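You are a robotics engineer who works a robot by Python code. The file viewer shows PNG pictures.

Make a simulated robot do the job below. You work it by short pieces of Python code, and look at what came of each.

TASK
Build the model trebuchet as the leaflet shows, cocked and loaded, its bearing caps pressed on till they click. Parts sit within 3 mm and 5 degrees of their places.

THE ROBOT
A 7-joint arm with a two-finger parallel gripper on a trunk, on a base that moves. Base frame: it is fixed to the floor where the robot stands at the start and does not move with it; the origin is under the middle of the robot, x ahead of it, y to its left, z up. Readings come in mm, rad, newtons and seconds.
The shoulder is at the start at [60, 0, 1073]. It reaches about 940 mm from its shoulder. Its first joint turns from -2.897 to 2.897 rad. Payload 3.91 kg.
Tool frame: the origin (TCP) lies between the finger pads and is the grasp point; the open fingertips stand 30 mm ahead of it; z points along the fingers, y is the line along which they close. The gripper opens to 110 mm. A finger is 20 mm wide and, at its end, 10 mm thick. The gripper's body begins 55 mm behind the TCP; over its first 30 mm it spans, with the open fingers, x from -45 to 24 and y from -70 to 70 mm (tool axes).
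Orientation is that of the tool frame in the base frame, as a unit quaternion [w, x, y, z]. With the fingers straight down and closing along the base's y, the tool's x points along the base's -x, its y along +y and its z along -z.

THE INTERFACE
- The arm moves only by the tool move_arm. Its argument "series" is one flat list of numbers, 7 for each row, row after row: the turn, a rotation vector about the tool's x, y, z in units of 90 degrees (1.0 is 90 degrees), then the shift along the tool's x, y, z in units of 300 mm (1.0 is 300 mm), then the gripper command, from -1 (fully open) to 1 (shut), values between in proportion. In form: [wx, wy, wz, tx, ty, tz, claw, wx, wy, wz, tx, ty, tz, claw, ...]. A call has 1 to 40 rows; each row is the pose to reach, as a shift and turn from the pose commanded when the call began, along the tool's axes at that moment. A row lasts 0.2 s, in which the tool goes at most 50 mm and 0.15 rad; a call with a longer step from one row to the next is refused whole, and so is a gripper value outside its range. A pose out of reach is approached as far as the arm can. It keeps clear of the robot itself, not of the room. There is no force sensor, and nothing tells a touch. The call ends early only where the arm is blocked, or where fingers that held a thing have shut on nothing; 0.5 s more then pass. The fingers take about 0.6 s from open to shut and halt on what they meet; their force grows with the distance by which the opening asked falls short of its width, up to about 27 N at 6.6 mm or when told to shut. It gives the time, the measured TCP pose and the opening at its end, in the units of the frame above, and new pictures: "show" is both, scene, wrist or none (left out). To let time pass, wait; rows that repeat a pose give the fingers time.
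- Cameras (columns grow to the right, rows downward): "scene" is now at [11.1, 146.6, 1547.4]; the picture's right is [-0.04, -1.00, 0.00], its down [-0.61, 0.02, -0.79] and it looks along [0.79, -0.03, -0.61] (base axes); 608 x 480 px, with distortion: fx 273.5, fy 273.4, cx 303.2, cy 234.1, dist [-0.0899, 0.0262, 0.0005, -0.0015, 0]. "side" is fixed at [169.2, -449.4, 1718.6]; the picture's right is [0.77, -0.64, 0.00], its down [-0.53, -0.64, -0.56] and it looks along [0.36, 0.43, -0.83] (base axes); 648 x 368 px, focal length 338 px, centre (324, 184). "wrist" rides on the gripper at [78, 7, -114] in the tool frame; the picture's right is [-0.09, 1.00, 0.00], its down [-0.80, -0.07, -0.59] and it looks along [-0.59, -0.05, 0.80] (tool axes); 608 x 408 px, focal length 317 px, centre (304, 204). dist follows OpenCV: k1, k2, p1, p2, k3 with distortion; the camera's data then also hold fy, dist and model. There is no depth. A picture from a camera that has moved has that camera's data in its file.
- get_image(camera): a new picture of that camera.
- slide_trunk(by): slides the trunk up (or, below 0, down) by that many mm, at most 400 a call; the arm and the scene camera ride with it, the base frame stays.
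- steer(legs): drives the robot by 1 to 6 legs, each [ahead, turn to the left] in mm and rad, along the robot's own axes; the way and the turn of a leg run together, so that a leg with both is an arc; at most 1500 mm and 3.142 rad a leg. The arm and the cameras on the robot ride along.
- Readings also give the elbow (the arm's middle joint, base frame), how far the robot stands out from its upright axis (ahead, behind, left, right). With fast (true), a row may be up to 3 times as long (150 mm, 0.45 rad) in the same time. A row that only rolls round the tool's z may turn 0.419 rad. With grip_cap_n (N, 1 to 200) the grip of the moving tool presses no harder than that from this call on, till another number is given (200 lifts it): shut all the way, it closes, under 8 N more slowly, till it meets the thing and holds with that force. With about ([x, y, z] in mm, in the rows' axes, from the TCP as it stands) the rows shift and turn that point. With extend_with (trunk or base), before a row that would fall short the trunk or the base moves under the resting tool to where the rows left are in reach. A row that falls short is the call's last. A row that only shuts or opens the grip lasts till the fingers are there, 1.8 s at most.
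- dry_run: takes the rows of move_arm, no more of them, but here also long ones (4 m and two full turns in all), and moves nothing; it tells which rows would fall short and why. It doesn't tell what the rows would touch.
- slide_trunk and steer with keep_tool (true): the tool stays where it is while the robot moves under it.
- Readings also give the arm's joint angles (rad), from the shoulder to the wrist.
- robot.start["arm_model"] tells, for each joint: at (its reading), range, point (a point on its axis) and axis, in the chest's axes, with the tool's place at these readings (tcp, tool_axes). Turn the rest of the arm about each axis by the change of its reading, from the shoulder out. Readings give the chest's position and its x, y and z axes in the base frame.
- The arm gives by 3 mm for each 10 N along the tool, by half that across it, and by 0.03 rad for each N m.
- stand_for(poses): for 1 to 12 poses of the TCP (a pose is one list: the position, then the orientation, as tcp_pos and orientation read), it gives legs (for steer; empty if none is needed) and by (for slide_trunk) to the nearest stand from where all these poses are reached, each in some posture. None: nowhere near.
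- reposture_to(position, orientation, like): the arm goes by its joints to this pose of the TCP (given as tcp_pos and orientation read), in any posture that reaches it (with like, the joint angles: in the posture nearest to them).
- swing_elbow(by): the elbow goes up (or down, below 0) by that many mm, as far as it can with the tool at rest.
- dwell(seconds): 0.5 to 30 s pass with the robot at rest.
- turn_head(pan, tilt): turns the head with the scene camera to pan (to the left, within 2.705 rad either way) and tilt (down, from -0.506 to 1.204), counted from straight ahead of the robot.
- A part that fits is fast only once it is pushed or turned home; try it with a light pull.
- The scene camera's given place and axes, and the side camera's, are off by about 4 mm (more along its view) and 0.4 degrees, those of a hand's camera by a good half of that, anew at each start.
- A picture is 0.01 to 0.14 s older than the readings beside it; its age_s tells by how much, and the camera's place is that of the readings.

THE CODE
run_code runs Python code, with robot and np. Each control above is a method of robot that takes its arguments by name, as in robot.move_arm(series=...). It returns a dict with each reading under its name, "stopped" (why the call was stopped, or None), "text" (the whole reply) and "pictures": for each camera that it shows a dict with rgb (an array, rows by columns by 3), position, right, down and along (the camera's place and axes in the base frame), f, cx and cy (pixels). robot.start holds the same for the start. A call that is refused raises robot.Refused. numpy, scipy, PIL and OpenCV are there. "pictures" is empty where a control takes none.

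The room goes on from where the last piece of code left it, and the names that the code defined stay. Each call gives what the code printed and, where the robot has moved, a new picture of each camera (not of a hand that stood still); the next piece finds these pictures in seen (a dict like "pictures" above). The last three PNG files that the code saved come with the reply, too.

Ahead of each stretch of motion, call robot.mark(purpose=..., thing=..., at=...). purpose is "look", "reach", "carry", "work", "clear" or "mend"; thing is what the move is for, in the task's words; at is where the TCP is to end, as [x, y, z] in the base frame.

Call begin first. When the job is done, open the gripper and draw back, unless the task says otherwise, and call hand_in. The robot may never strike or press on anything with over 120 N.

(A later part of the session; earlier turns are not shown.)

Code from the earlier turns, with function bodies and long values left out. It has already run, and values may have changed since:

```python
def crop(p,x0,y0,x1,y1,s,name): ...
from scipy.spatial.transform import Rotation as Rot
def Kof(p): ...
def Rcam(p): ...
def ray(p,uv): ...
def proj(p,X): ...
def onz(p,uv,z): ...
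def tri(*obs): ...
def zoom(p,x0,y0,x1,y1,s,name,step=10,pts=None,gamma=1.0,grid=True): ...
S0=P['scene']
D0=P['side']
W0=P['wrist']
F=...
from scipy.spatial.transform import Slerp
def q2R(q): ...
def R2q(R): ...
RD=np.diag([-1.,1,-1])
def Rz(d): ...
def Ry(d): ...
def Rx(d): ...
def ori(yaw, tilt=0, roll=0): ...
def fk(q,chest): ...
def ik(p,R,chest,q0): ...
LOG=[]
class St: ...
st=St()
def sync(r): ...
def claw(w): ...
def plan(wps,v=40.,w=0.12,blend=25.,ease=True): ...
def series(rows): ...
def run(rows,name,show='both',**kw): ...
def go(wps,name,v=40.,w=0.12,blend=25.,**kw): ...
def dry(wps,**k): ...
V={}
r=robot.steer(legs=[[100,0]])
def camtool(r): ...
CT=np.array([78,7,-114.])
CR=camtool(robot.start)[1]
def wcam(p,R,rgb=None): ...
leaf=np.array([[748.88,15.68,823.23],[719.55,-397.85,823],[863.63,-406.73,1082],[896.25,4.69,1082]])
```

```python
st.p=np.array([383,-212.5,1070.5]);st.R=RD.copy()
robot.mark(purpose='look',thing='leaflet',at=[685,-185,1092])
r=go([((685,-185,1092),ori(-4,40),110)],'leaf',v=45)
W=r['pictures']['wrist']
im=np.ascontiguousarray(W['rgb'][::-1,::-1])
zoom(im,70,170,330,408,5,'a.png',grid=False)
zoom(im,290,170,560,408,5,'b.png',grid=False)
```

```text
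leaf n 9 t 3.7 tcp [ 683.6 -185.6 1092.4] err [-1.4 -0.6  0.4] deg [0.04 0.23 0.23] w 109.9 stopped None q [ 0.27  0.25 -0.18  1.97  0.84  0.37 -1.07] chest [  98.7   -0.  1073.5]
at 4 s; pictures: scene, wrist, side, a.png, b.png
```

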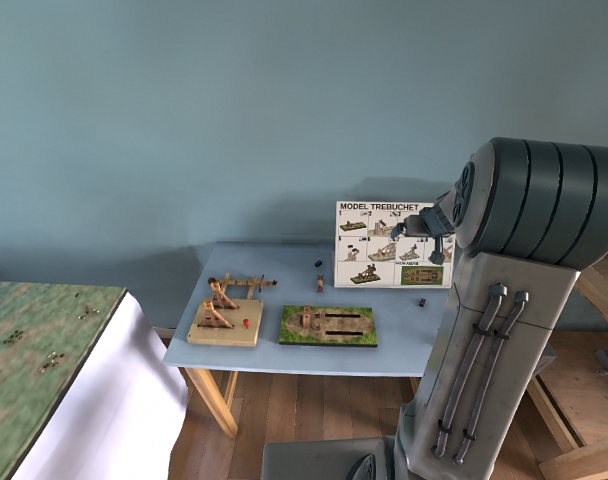

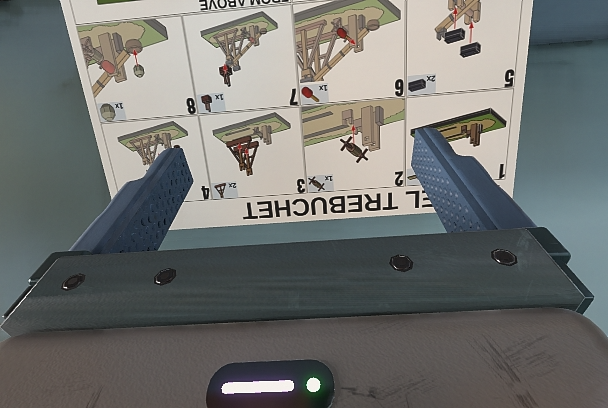

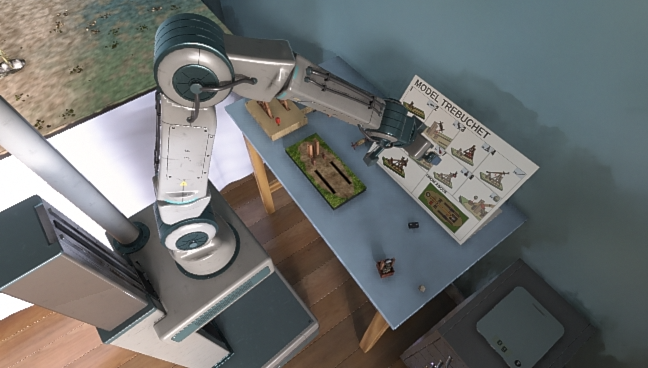

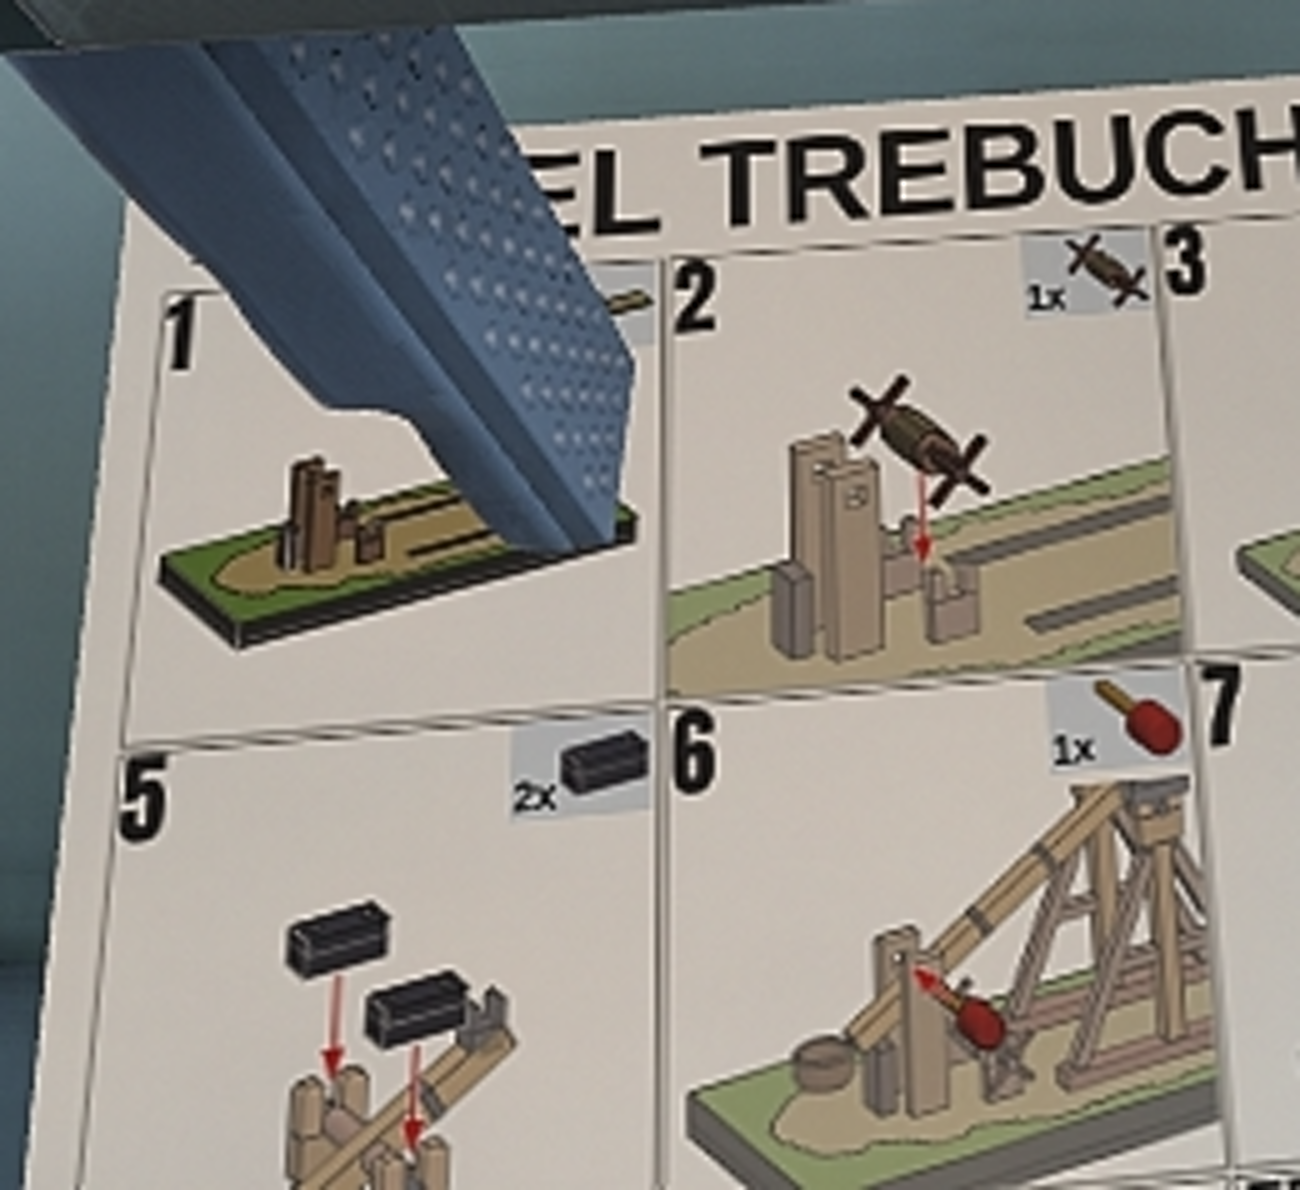

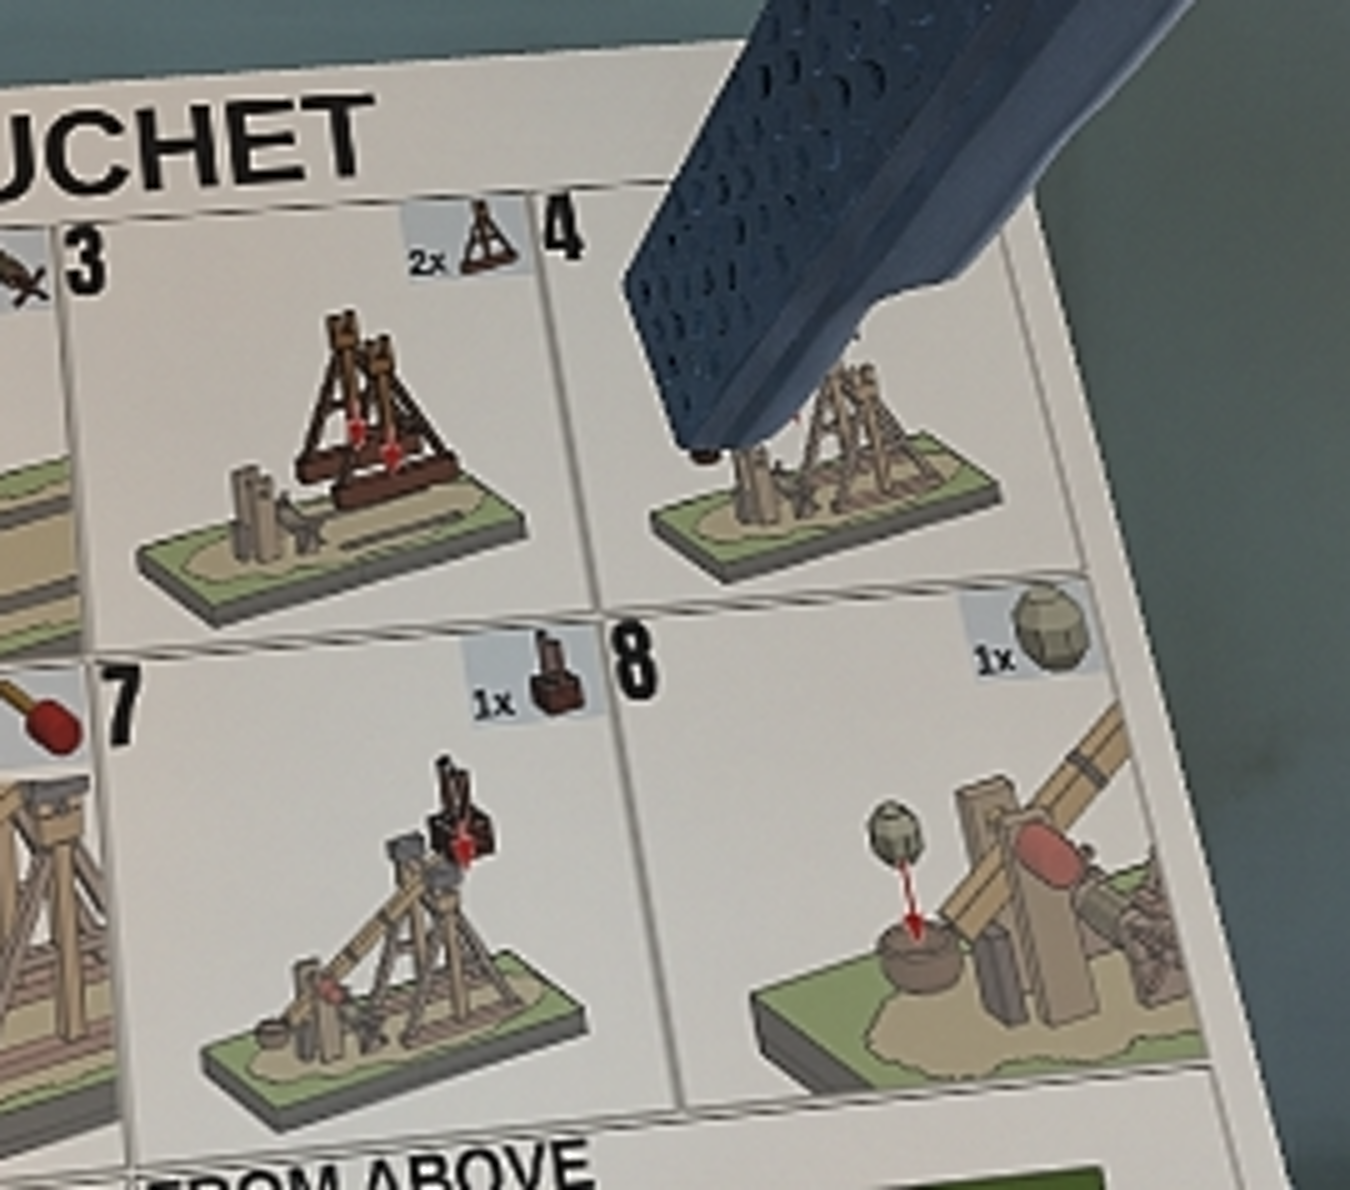

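```python
robot.mark(purpose='reach',thing='winch',at=[665,-5,975])
r=go([((665,-5,975),ori(85,6),110)],'base1',v=45,w=0.145)
W=r['pictures']['wrist']
zoom(W,300,0,608,240,4,'a.png',step=20)
zoom(W,0,0,308,260,4,'b.png',step=20)
```

```text
base1 n 13 t 6.7 tcp [665.5  -4.8 975.2] err [0.5 0.2 0.2] deg [-0.32 -0.05  0.04] w 109.9 stopped None q [ 0.02  0.51 -0.04  1.8   0.17  0.84 -1.65] chest [  98.6   -0.1 1073. ]
at 7 s; pictures: scene, wrist, side, a.png, b.png
```

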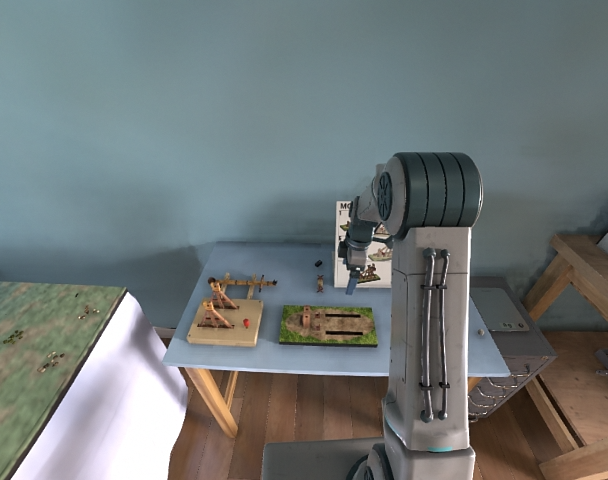

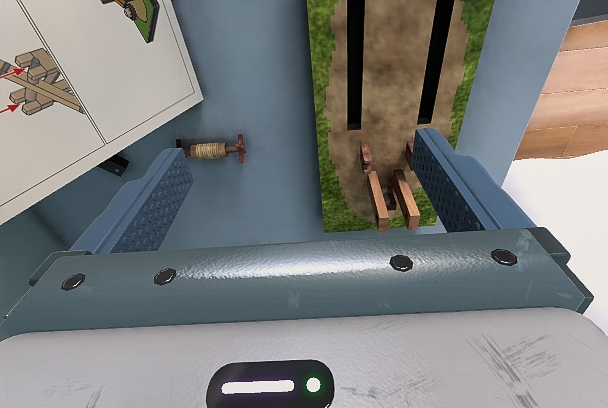

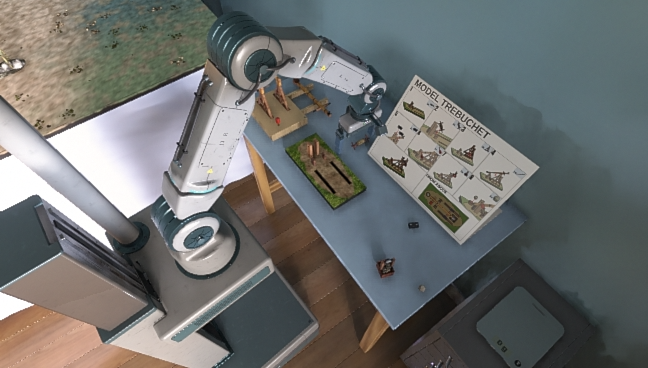

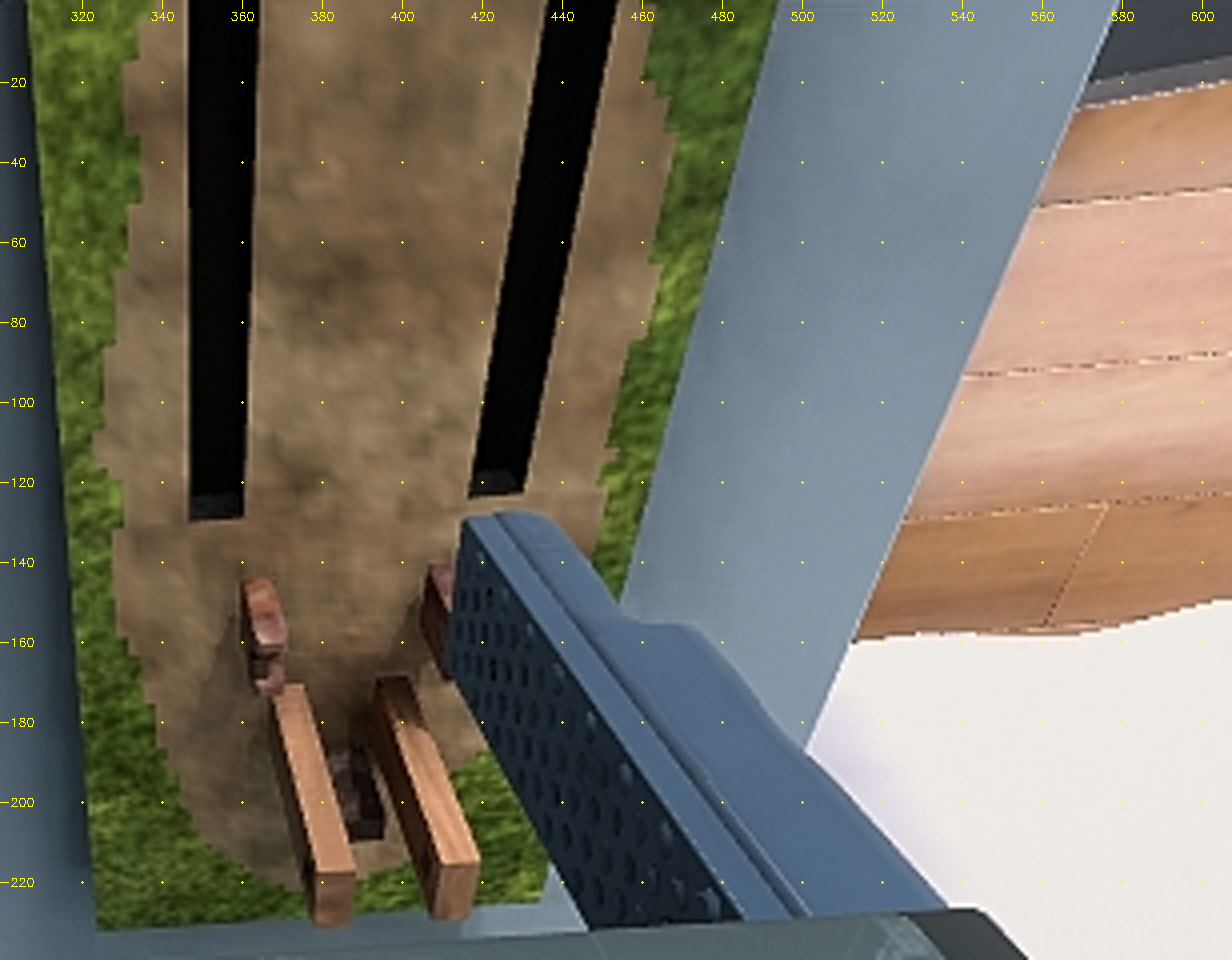

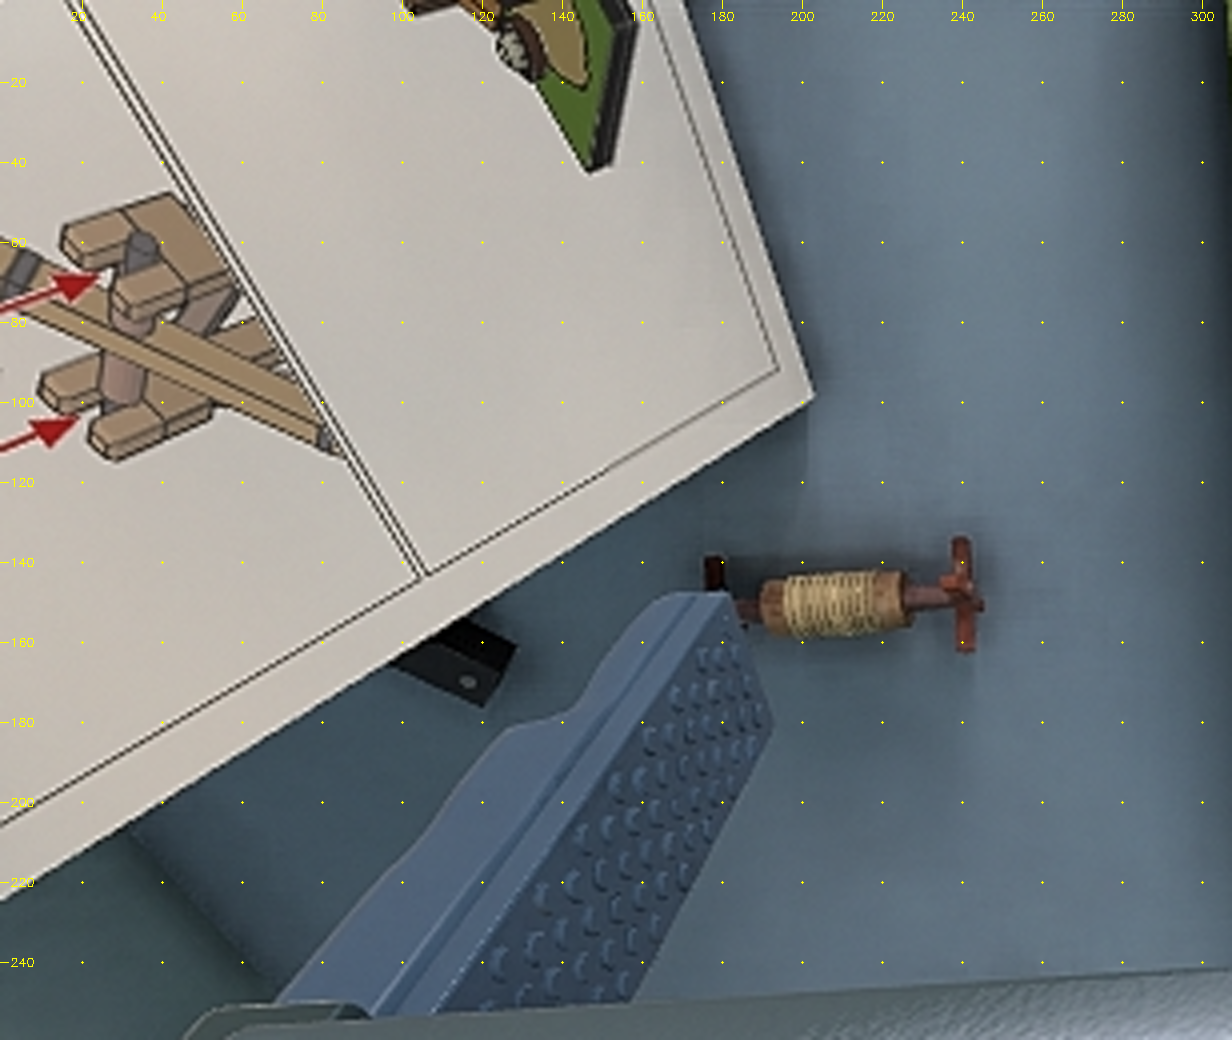

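```python
for n in ['leaf','base1']: print(camtool(V[n])[0], np.degrees(Rot.from_matrix(camtool(V[n])[1]@CR.T).as_rotvec()))
c0=wcam([0,0,0],np.eye(3))
print(proj(c0,[[10,-55,30],[-10,-55,30],[10,55,30],[-10,55,30],[10,65,30],[10,-65,30],[0,0,30],[0,0,0]]))
def onplane(p,uv,n,d):
    o,r=ray(p,uv);n=np.array(n,float);return o+r*(d-n@o)/(n@r)
for uv,y in [((181,147.5),-55),((193,180),-55),((157,250),-55),((107,253),-55),((415.5,129),55),((412,164),55),((447,231),55),((485,229),55)]:
    print(uv,onplane(c0,uv,[0,1,0],y))
for uv in [(436,129),(455,152),(474,156),(500,187),(537,226),(165,149),(143,177),(126,181),(100,214),(70,250)]:
    print(uv,onplane(c0,uv,[1,0,0],10))
B1=V['base1']['pictures']['wrist']
print('leaf BL',tri((B1,(203,98.7)),(S0,F['leaf BL'][0]),(D0,F['leaf BL'][1])))
print('slotB L',tri((B1,(353.5,129.3)),(S0,F['slotB L'][0]),(D0,F['slotB L'][1])))
print('slotF L',tri((B1,(423.5,123.3)),(S0,F['slotF L'][0]),(D0,F['slotF L'][1])))
print('base BL',tri((B1,(323.5,232.3)),(S0,F['base BL top'][0]),(D0,F['base BL top'][1])))
print('winch',tri((B1,(208,150.3)),(S0,F['winch'][0]),(D0,F['winch'][1])))
for uv in [(240,148.3),(244,148.2),(208,150.3),(185,152.2),(207,142.5),(207,158.5),(227,149),(190,151)]: print(uv,onz(B1,uv,831))
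for uv in [(346.7,129.7),(360.3,128.8),(416.7,124),(430.3,122.7),(346.5,0),(364.5,0),(435.5,0),(453.7,0)]: print(uv,onz(B1,uv,839))
```

```text
[  77.02    7.89 -113.02] [0.05 0.   0.08]
[  77.36    8.54 -116.14] [ 0.19 -0.03  0.01]
[[193.52 150.87]
 [204.48 184.23]
 [415.84 132.56]
 [411.27 168.44]
 [436.91 130.83]
 [174.14 152.46]
 [304.37 159.81]
 [304.35 193.04]]
(181, 147.5) [ 17.88 -55.    17.92]
(193, 180) [ -0.05 -55.    18.51]
(157, 250) [ -0.58 -55.   -29.39]
(107, 253) [ 18.13 -55.   -49.43]
(415.5, 129) [11.34 55.   31.15]
(412, 164) [-7.22 55.   29.75]
(447, 231) [ -8.54  55.   -20.8 ]
(485, 229) [ 11.3   55.   -42.39]
(436, 129) [10.   65.26 32.12]
(455, 152) [10.   65.28  7.9 ]
(474, 156) [10.   71.24  3.3 ]
(500, 187) [ 10.    70.54 -19.84]
(537, 226) [ 10.    71.07 -41.16]
(165, 149) [ 10.   -71.55  35.  ]
(143, 177) [ 10.   -71.68   7.45]
(126, 181) [ 10.   -78.44   5.06]
(100, 214) [ 10.   -77.66 -18.62]
(70, 250) [ 10.   -77.63 -38.02]
leaf BL (array([753.46,  13.98, 817.84]), [5.11, 0.7, 4.55])
slotB L (array([627.44,  59.48, 830.39]), [4.66, 2.47, 5.04])
slotF L (array([565.77,  64.56, 830.08]), [4.51, 2.45, 5.24])
base BL (array([672.52, 191.21, 828.  ]), [3.93, 2.96, 4.84])
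winch (array([767.47,  62.61, 822.61]), [5.48, 3.09, 4.97])
(240, 148.3) [733.67  54.84 831.  ]
(244, 148.2) [730.   55.4 831. ]
(208, 150.3) [763.53  51.62 831.  ]
(185, 152.2) [785.36  49.77 831.  ]
(207, 142.5) [761.3   43.57 831.  ]
(207, 158.5) [767.87  60.09 831.  ]
(227, 149) [745.73  53.42 831.  ]
(190, 151) [780.24  49.37 831.  ]
(346.7, 129.7) [635.29  48.63 839.  ]
(360.3, 128.8) [623.74  49.85 839.  ]
(416.7, 124) [576.35  53.82 839.  ]
(430.3, 122.7) [565.08  54.63 839.  ]
(346.5, 0) [627.33 -46.41 839.  ]
(364.5, 0) [615.68 -44.34 839.  ]
(435.5, 0) [569.66 -36.13 839.  ]
(453.7, 0) [557.84 -34.02 839.  ]
at 7 s; pictures: none, as the robot has not moved
```

```python
robot.mark(purpose='reach',thing='winch',at=[760,58,855])
r=go([((752,56,945),ori(84.5),86),((760,59,905),ori(84.5),82)],'winch_pre',v=40)
W=r['pictures']['wrist']
zoom(W,190,60,420,200,5,'a.png',step=10)
zoom(r['pictures']['side'],310,60,450,180,7,'b.png',step=10)
zoom(W,420,0,608,240,5,'c.png',step=10)
```

```text
winch_pre n 6 t 8.3 tcp [761.5  60.2 902.9] err [ 1.5  1.2 -2.1] deg [ 0.16 -0.01  0.15] w 83.0 stopped None q [-0.14  0.84 -0.07  1.41  0.07  0.9  -1.43] chest [  98.7   -0.  1073. ]
Traceback (most recent call last):
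  File "code13", line 6, in <module>
    zoom(r['pictures']['side'],310,60,450,180,7,'b.png',step=10)
         ~~~~~~~~~~~~~^^^^^^^^
KeyError: 'side'
at 8 s; pictures: scene, wrist, side, a.png
```

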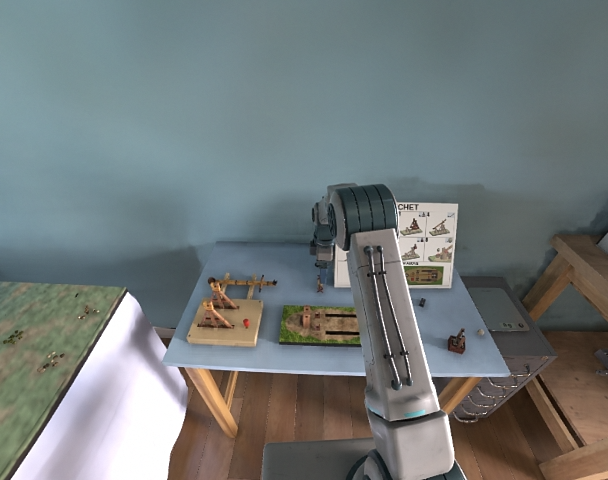

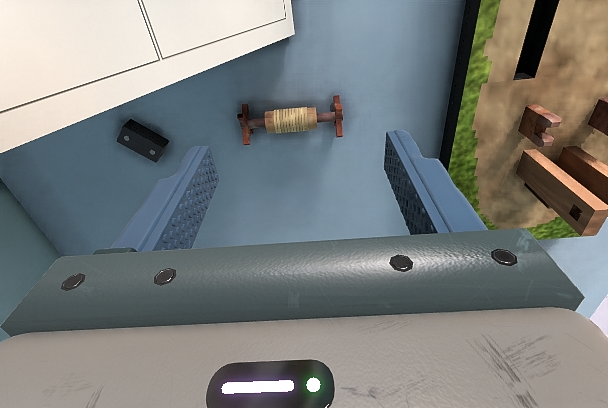

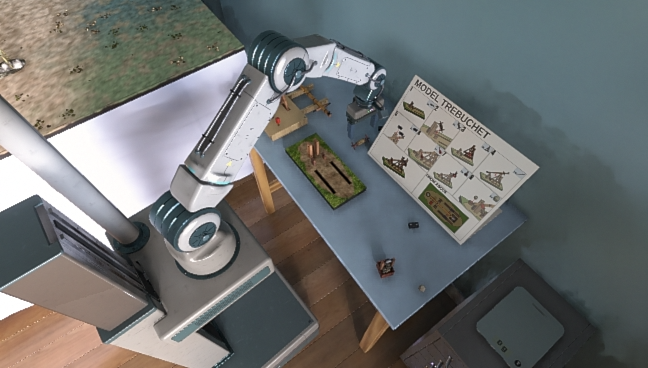

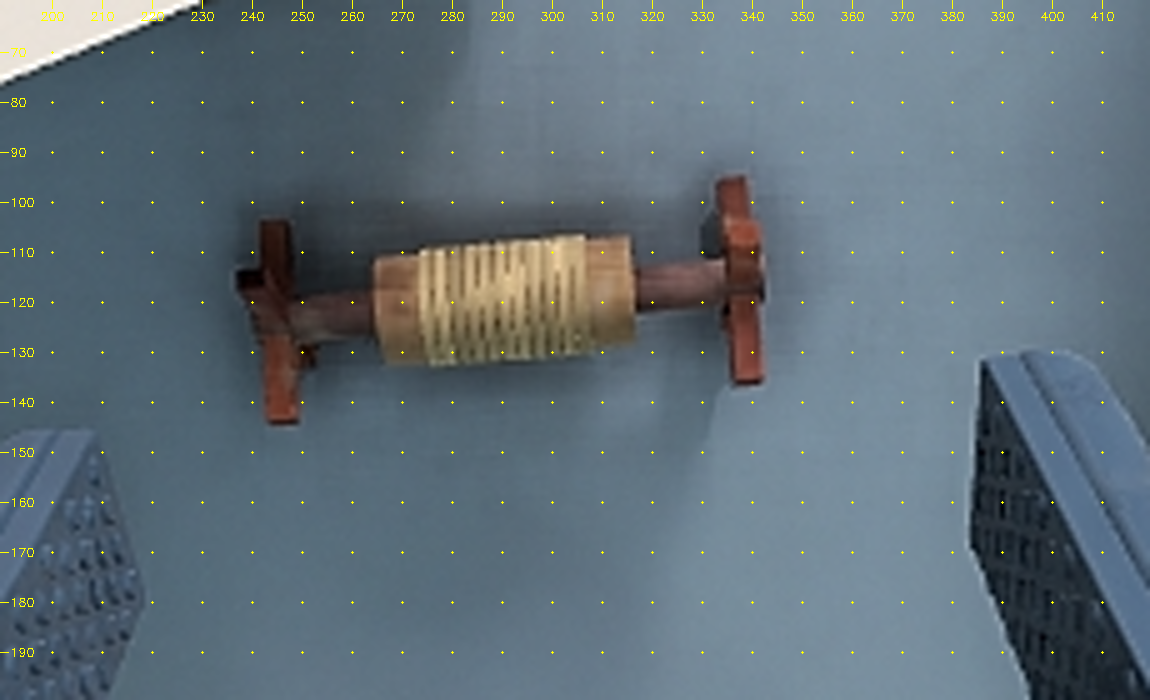

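```python
B2=V['winch_pre']['pictures']['wrist'];W1=V['steer']['pictures']['wrist'];S1=V['steer']['pictures']['scene'];W2=V['leaf']['pictures']['wrist']
zoom(seen['side'],310,60,450,180,7,'a.png',step=10)
zoom(B2,440,50,608,245,6,'b.png',step=10,gamma=0.75)
zoom(B1,310,110,440,240,8,'c.png',step=10,gamma=0.8)
```

```text
at 8 s; pictures: a.png, b.png, c.png
```

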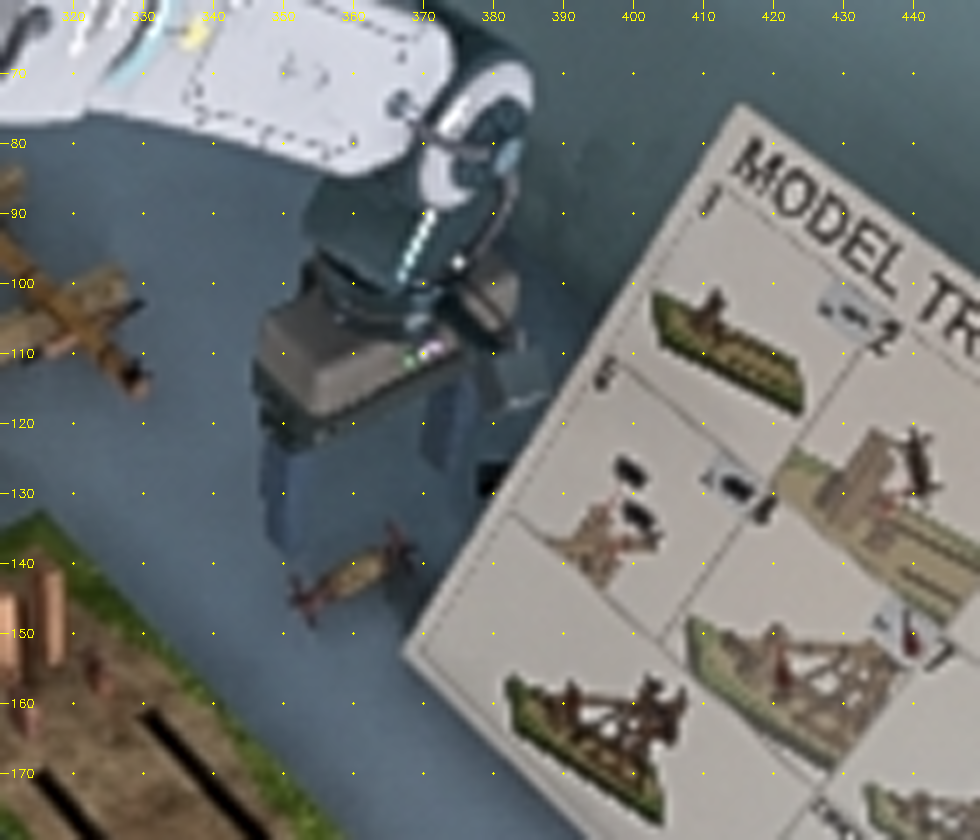

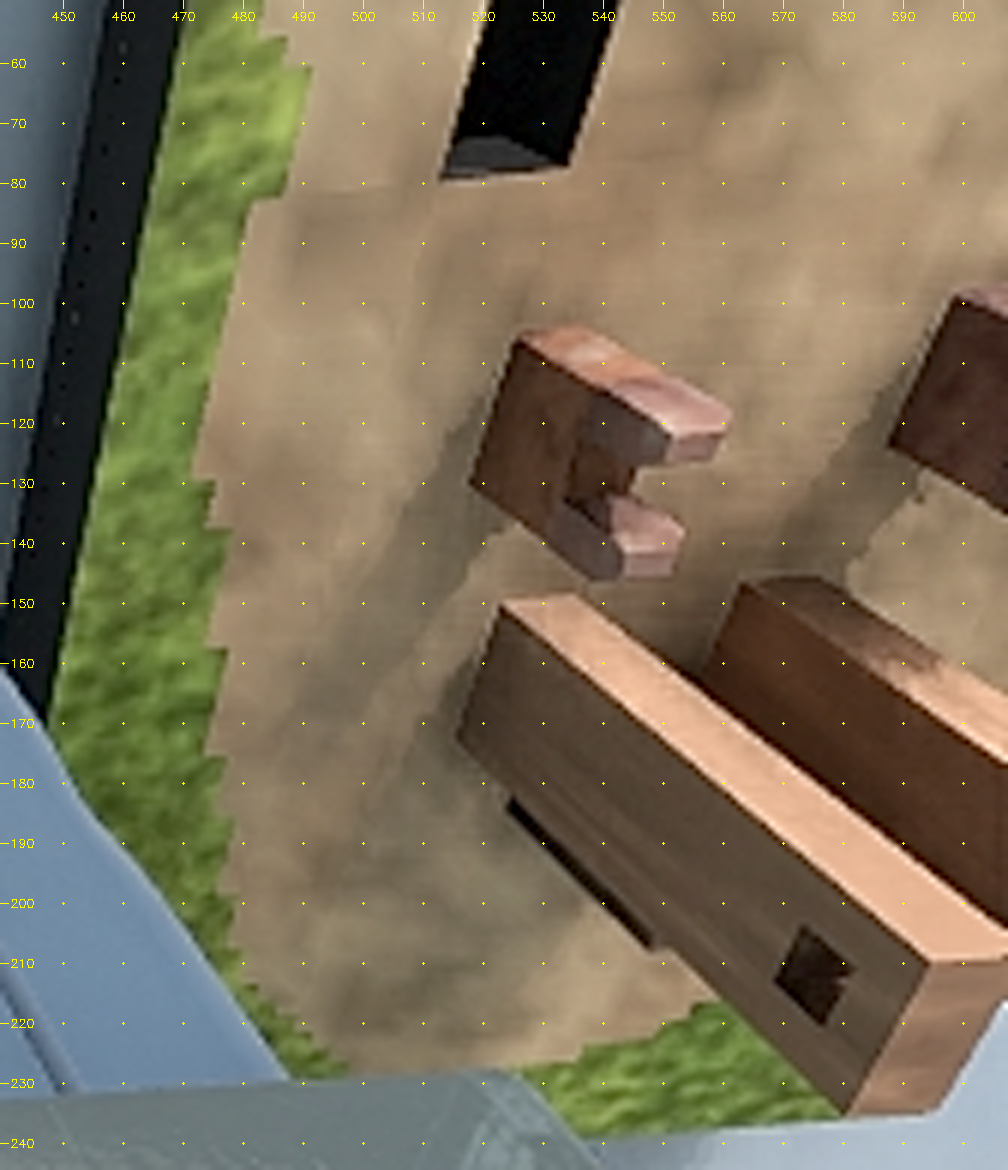

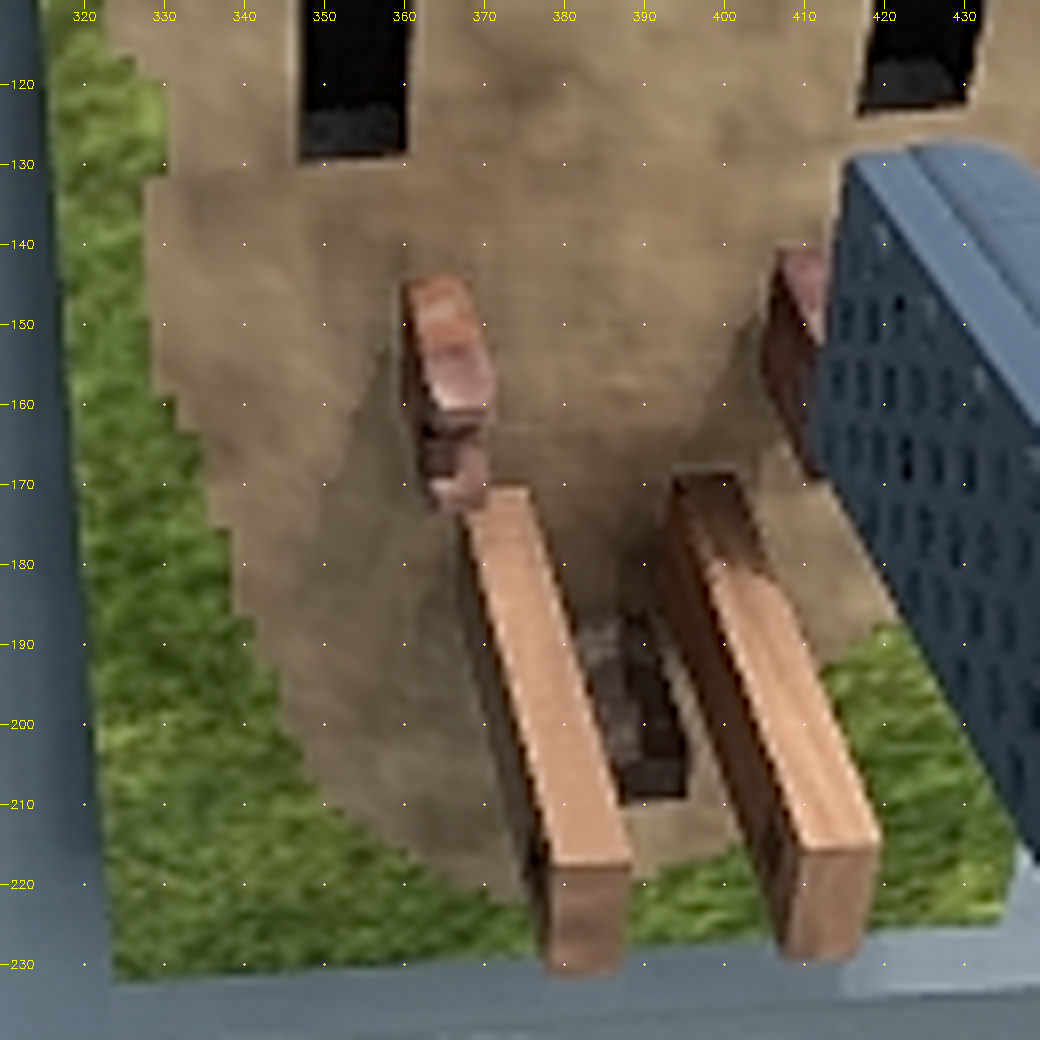

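```python
zoom(W1,385,140,608,260,6,'a.png',step=10,gamma=0.8)
zoom(B2,100,0,320,170,6,'b.png',step=10,gamma=0.7)
zoom(B1,85,80,255,185,7,'c.png',step=10,gamma=0.7)
```

```text
at 8 s; pictures: a.png, b.png, c.png
```

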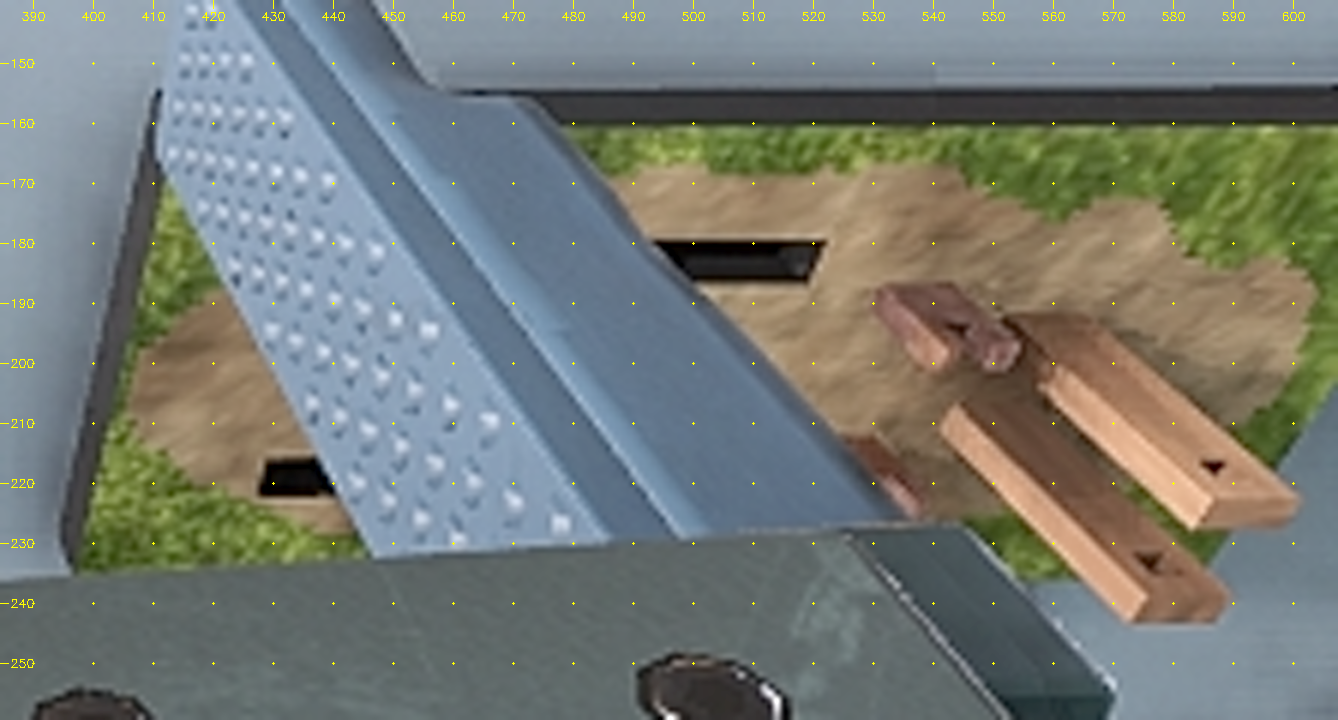

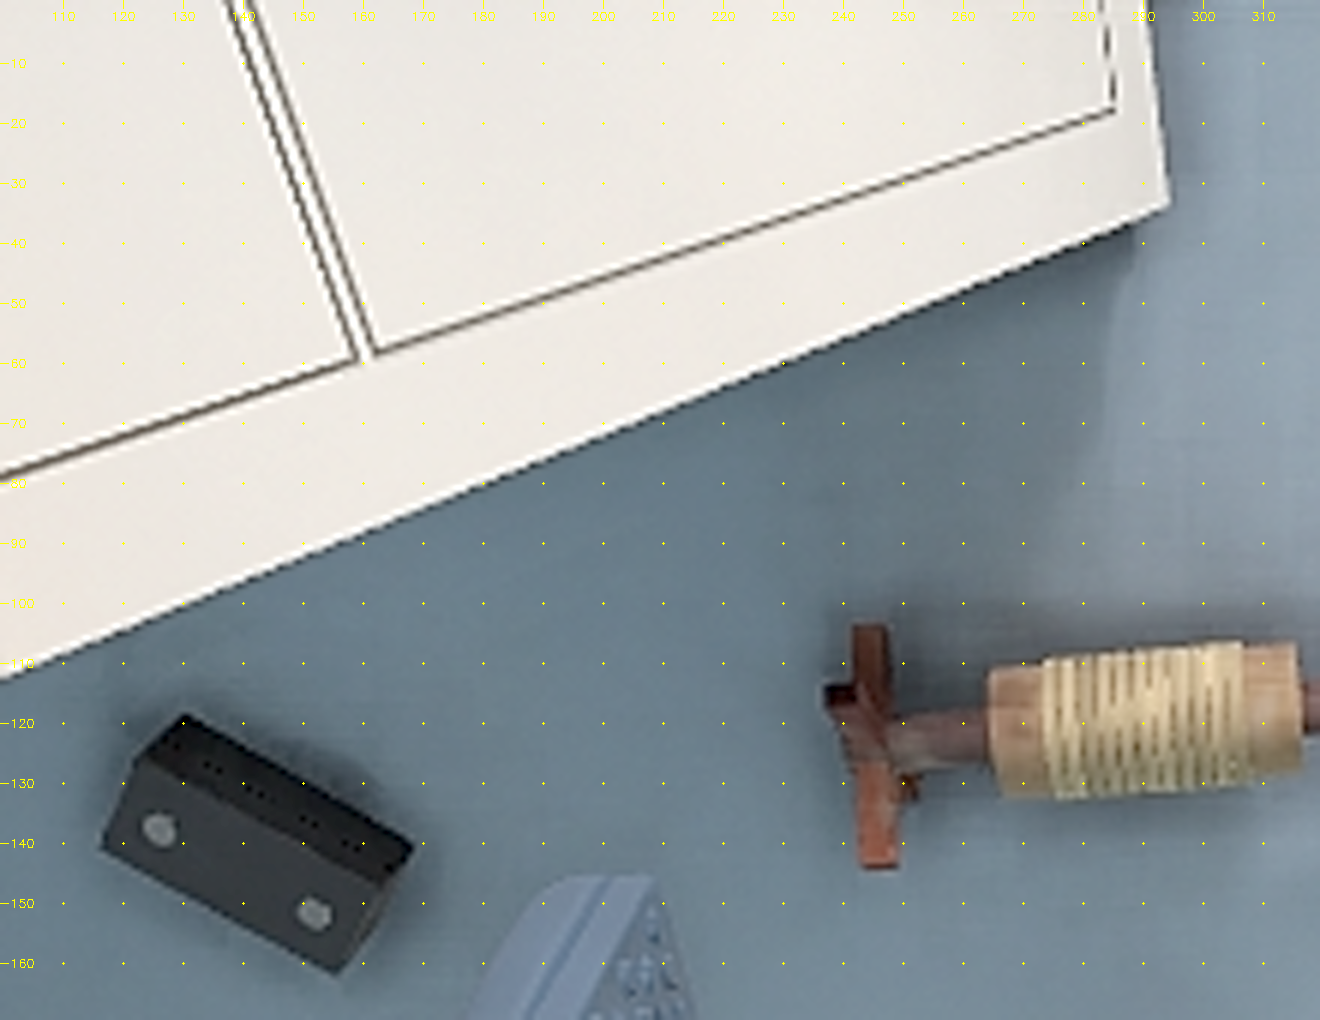

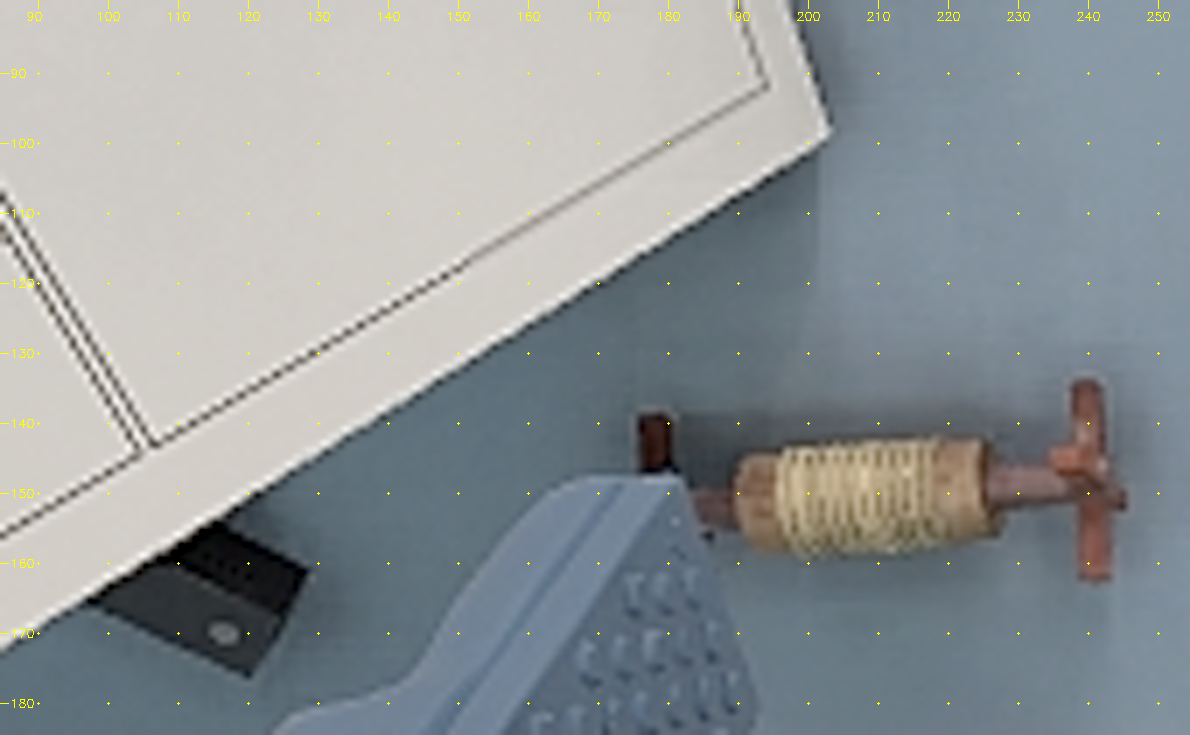

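```python
zoom(W1,100,80,300,250,6,'a.png',step=10,gamma=0.8)
zoom(W2,380,0,540,110,7,'b.png',step=10)
zoom(W0,385,200,608,260,6,'c.png',step=10,gamma=0.8)
```

```text
at 8 s; pictures: a.png, b.png, c.png
```

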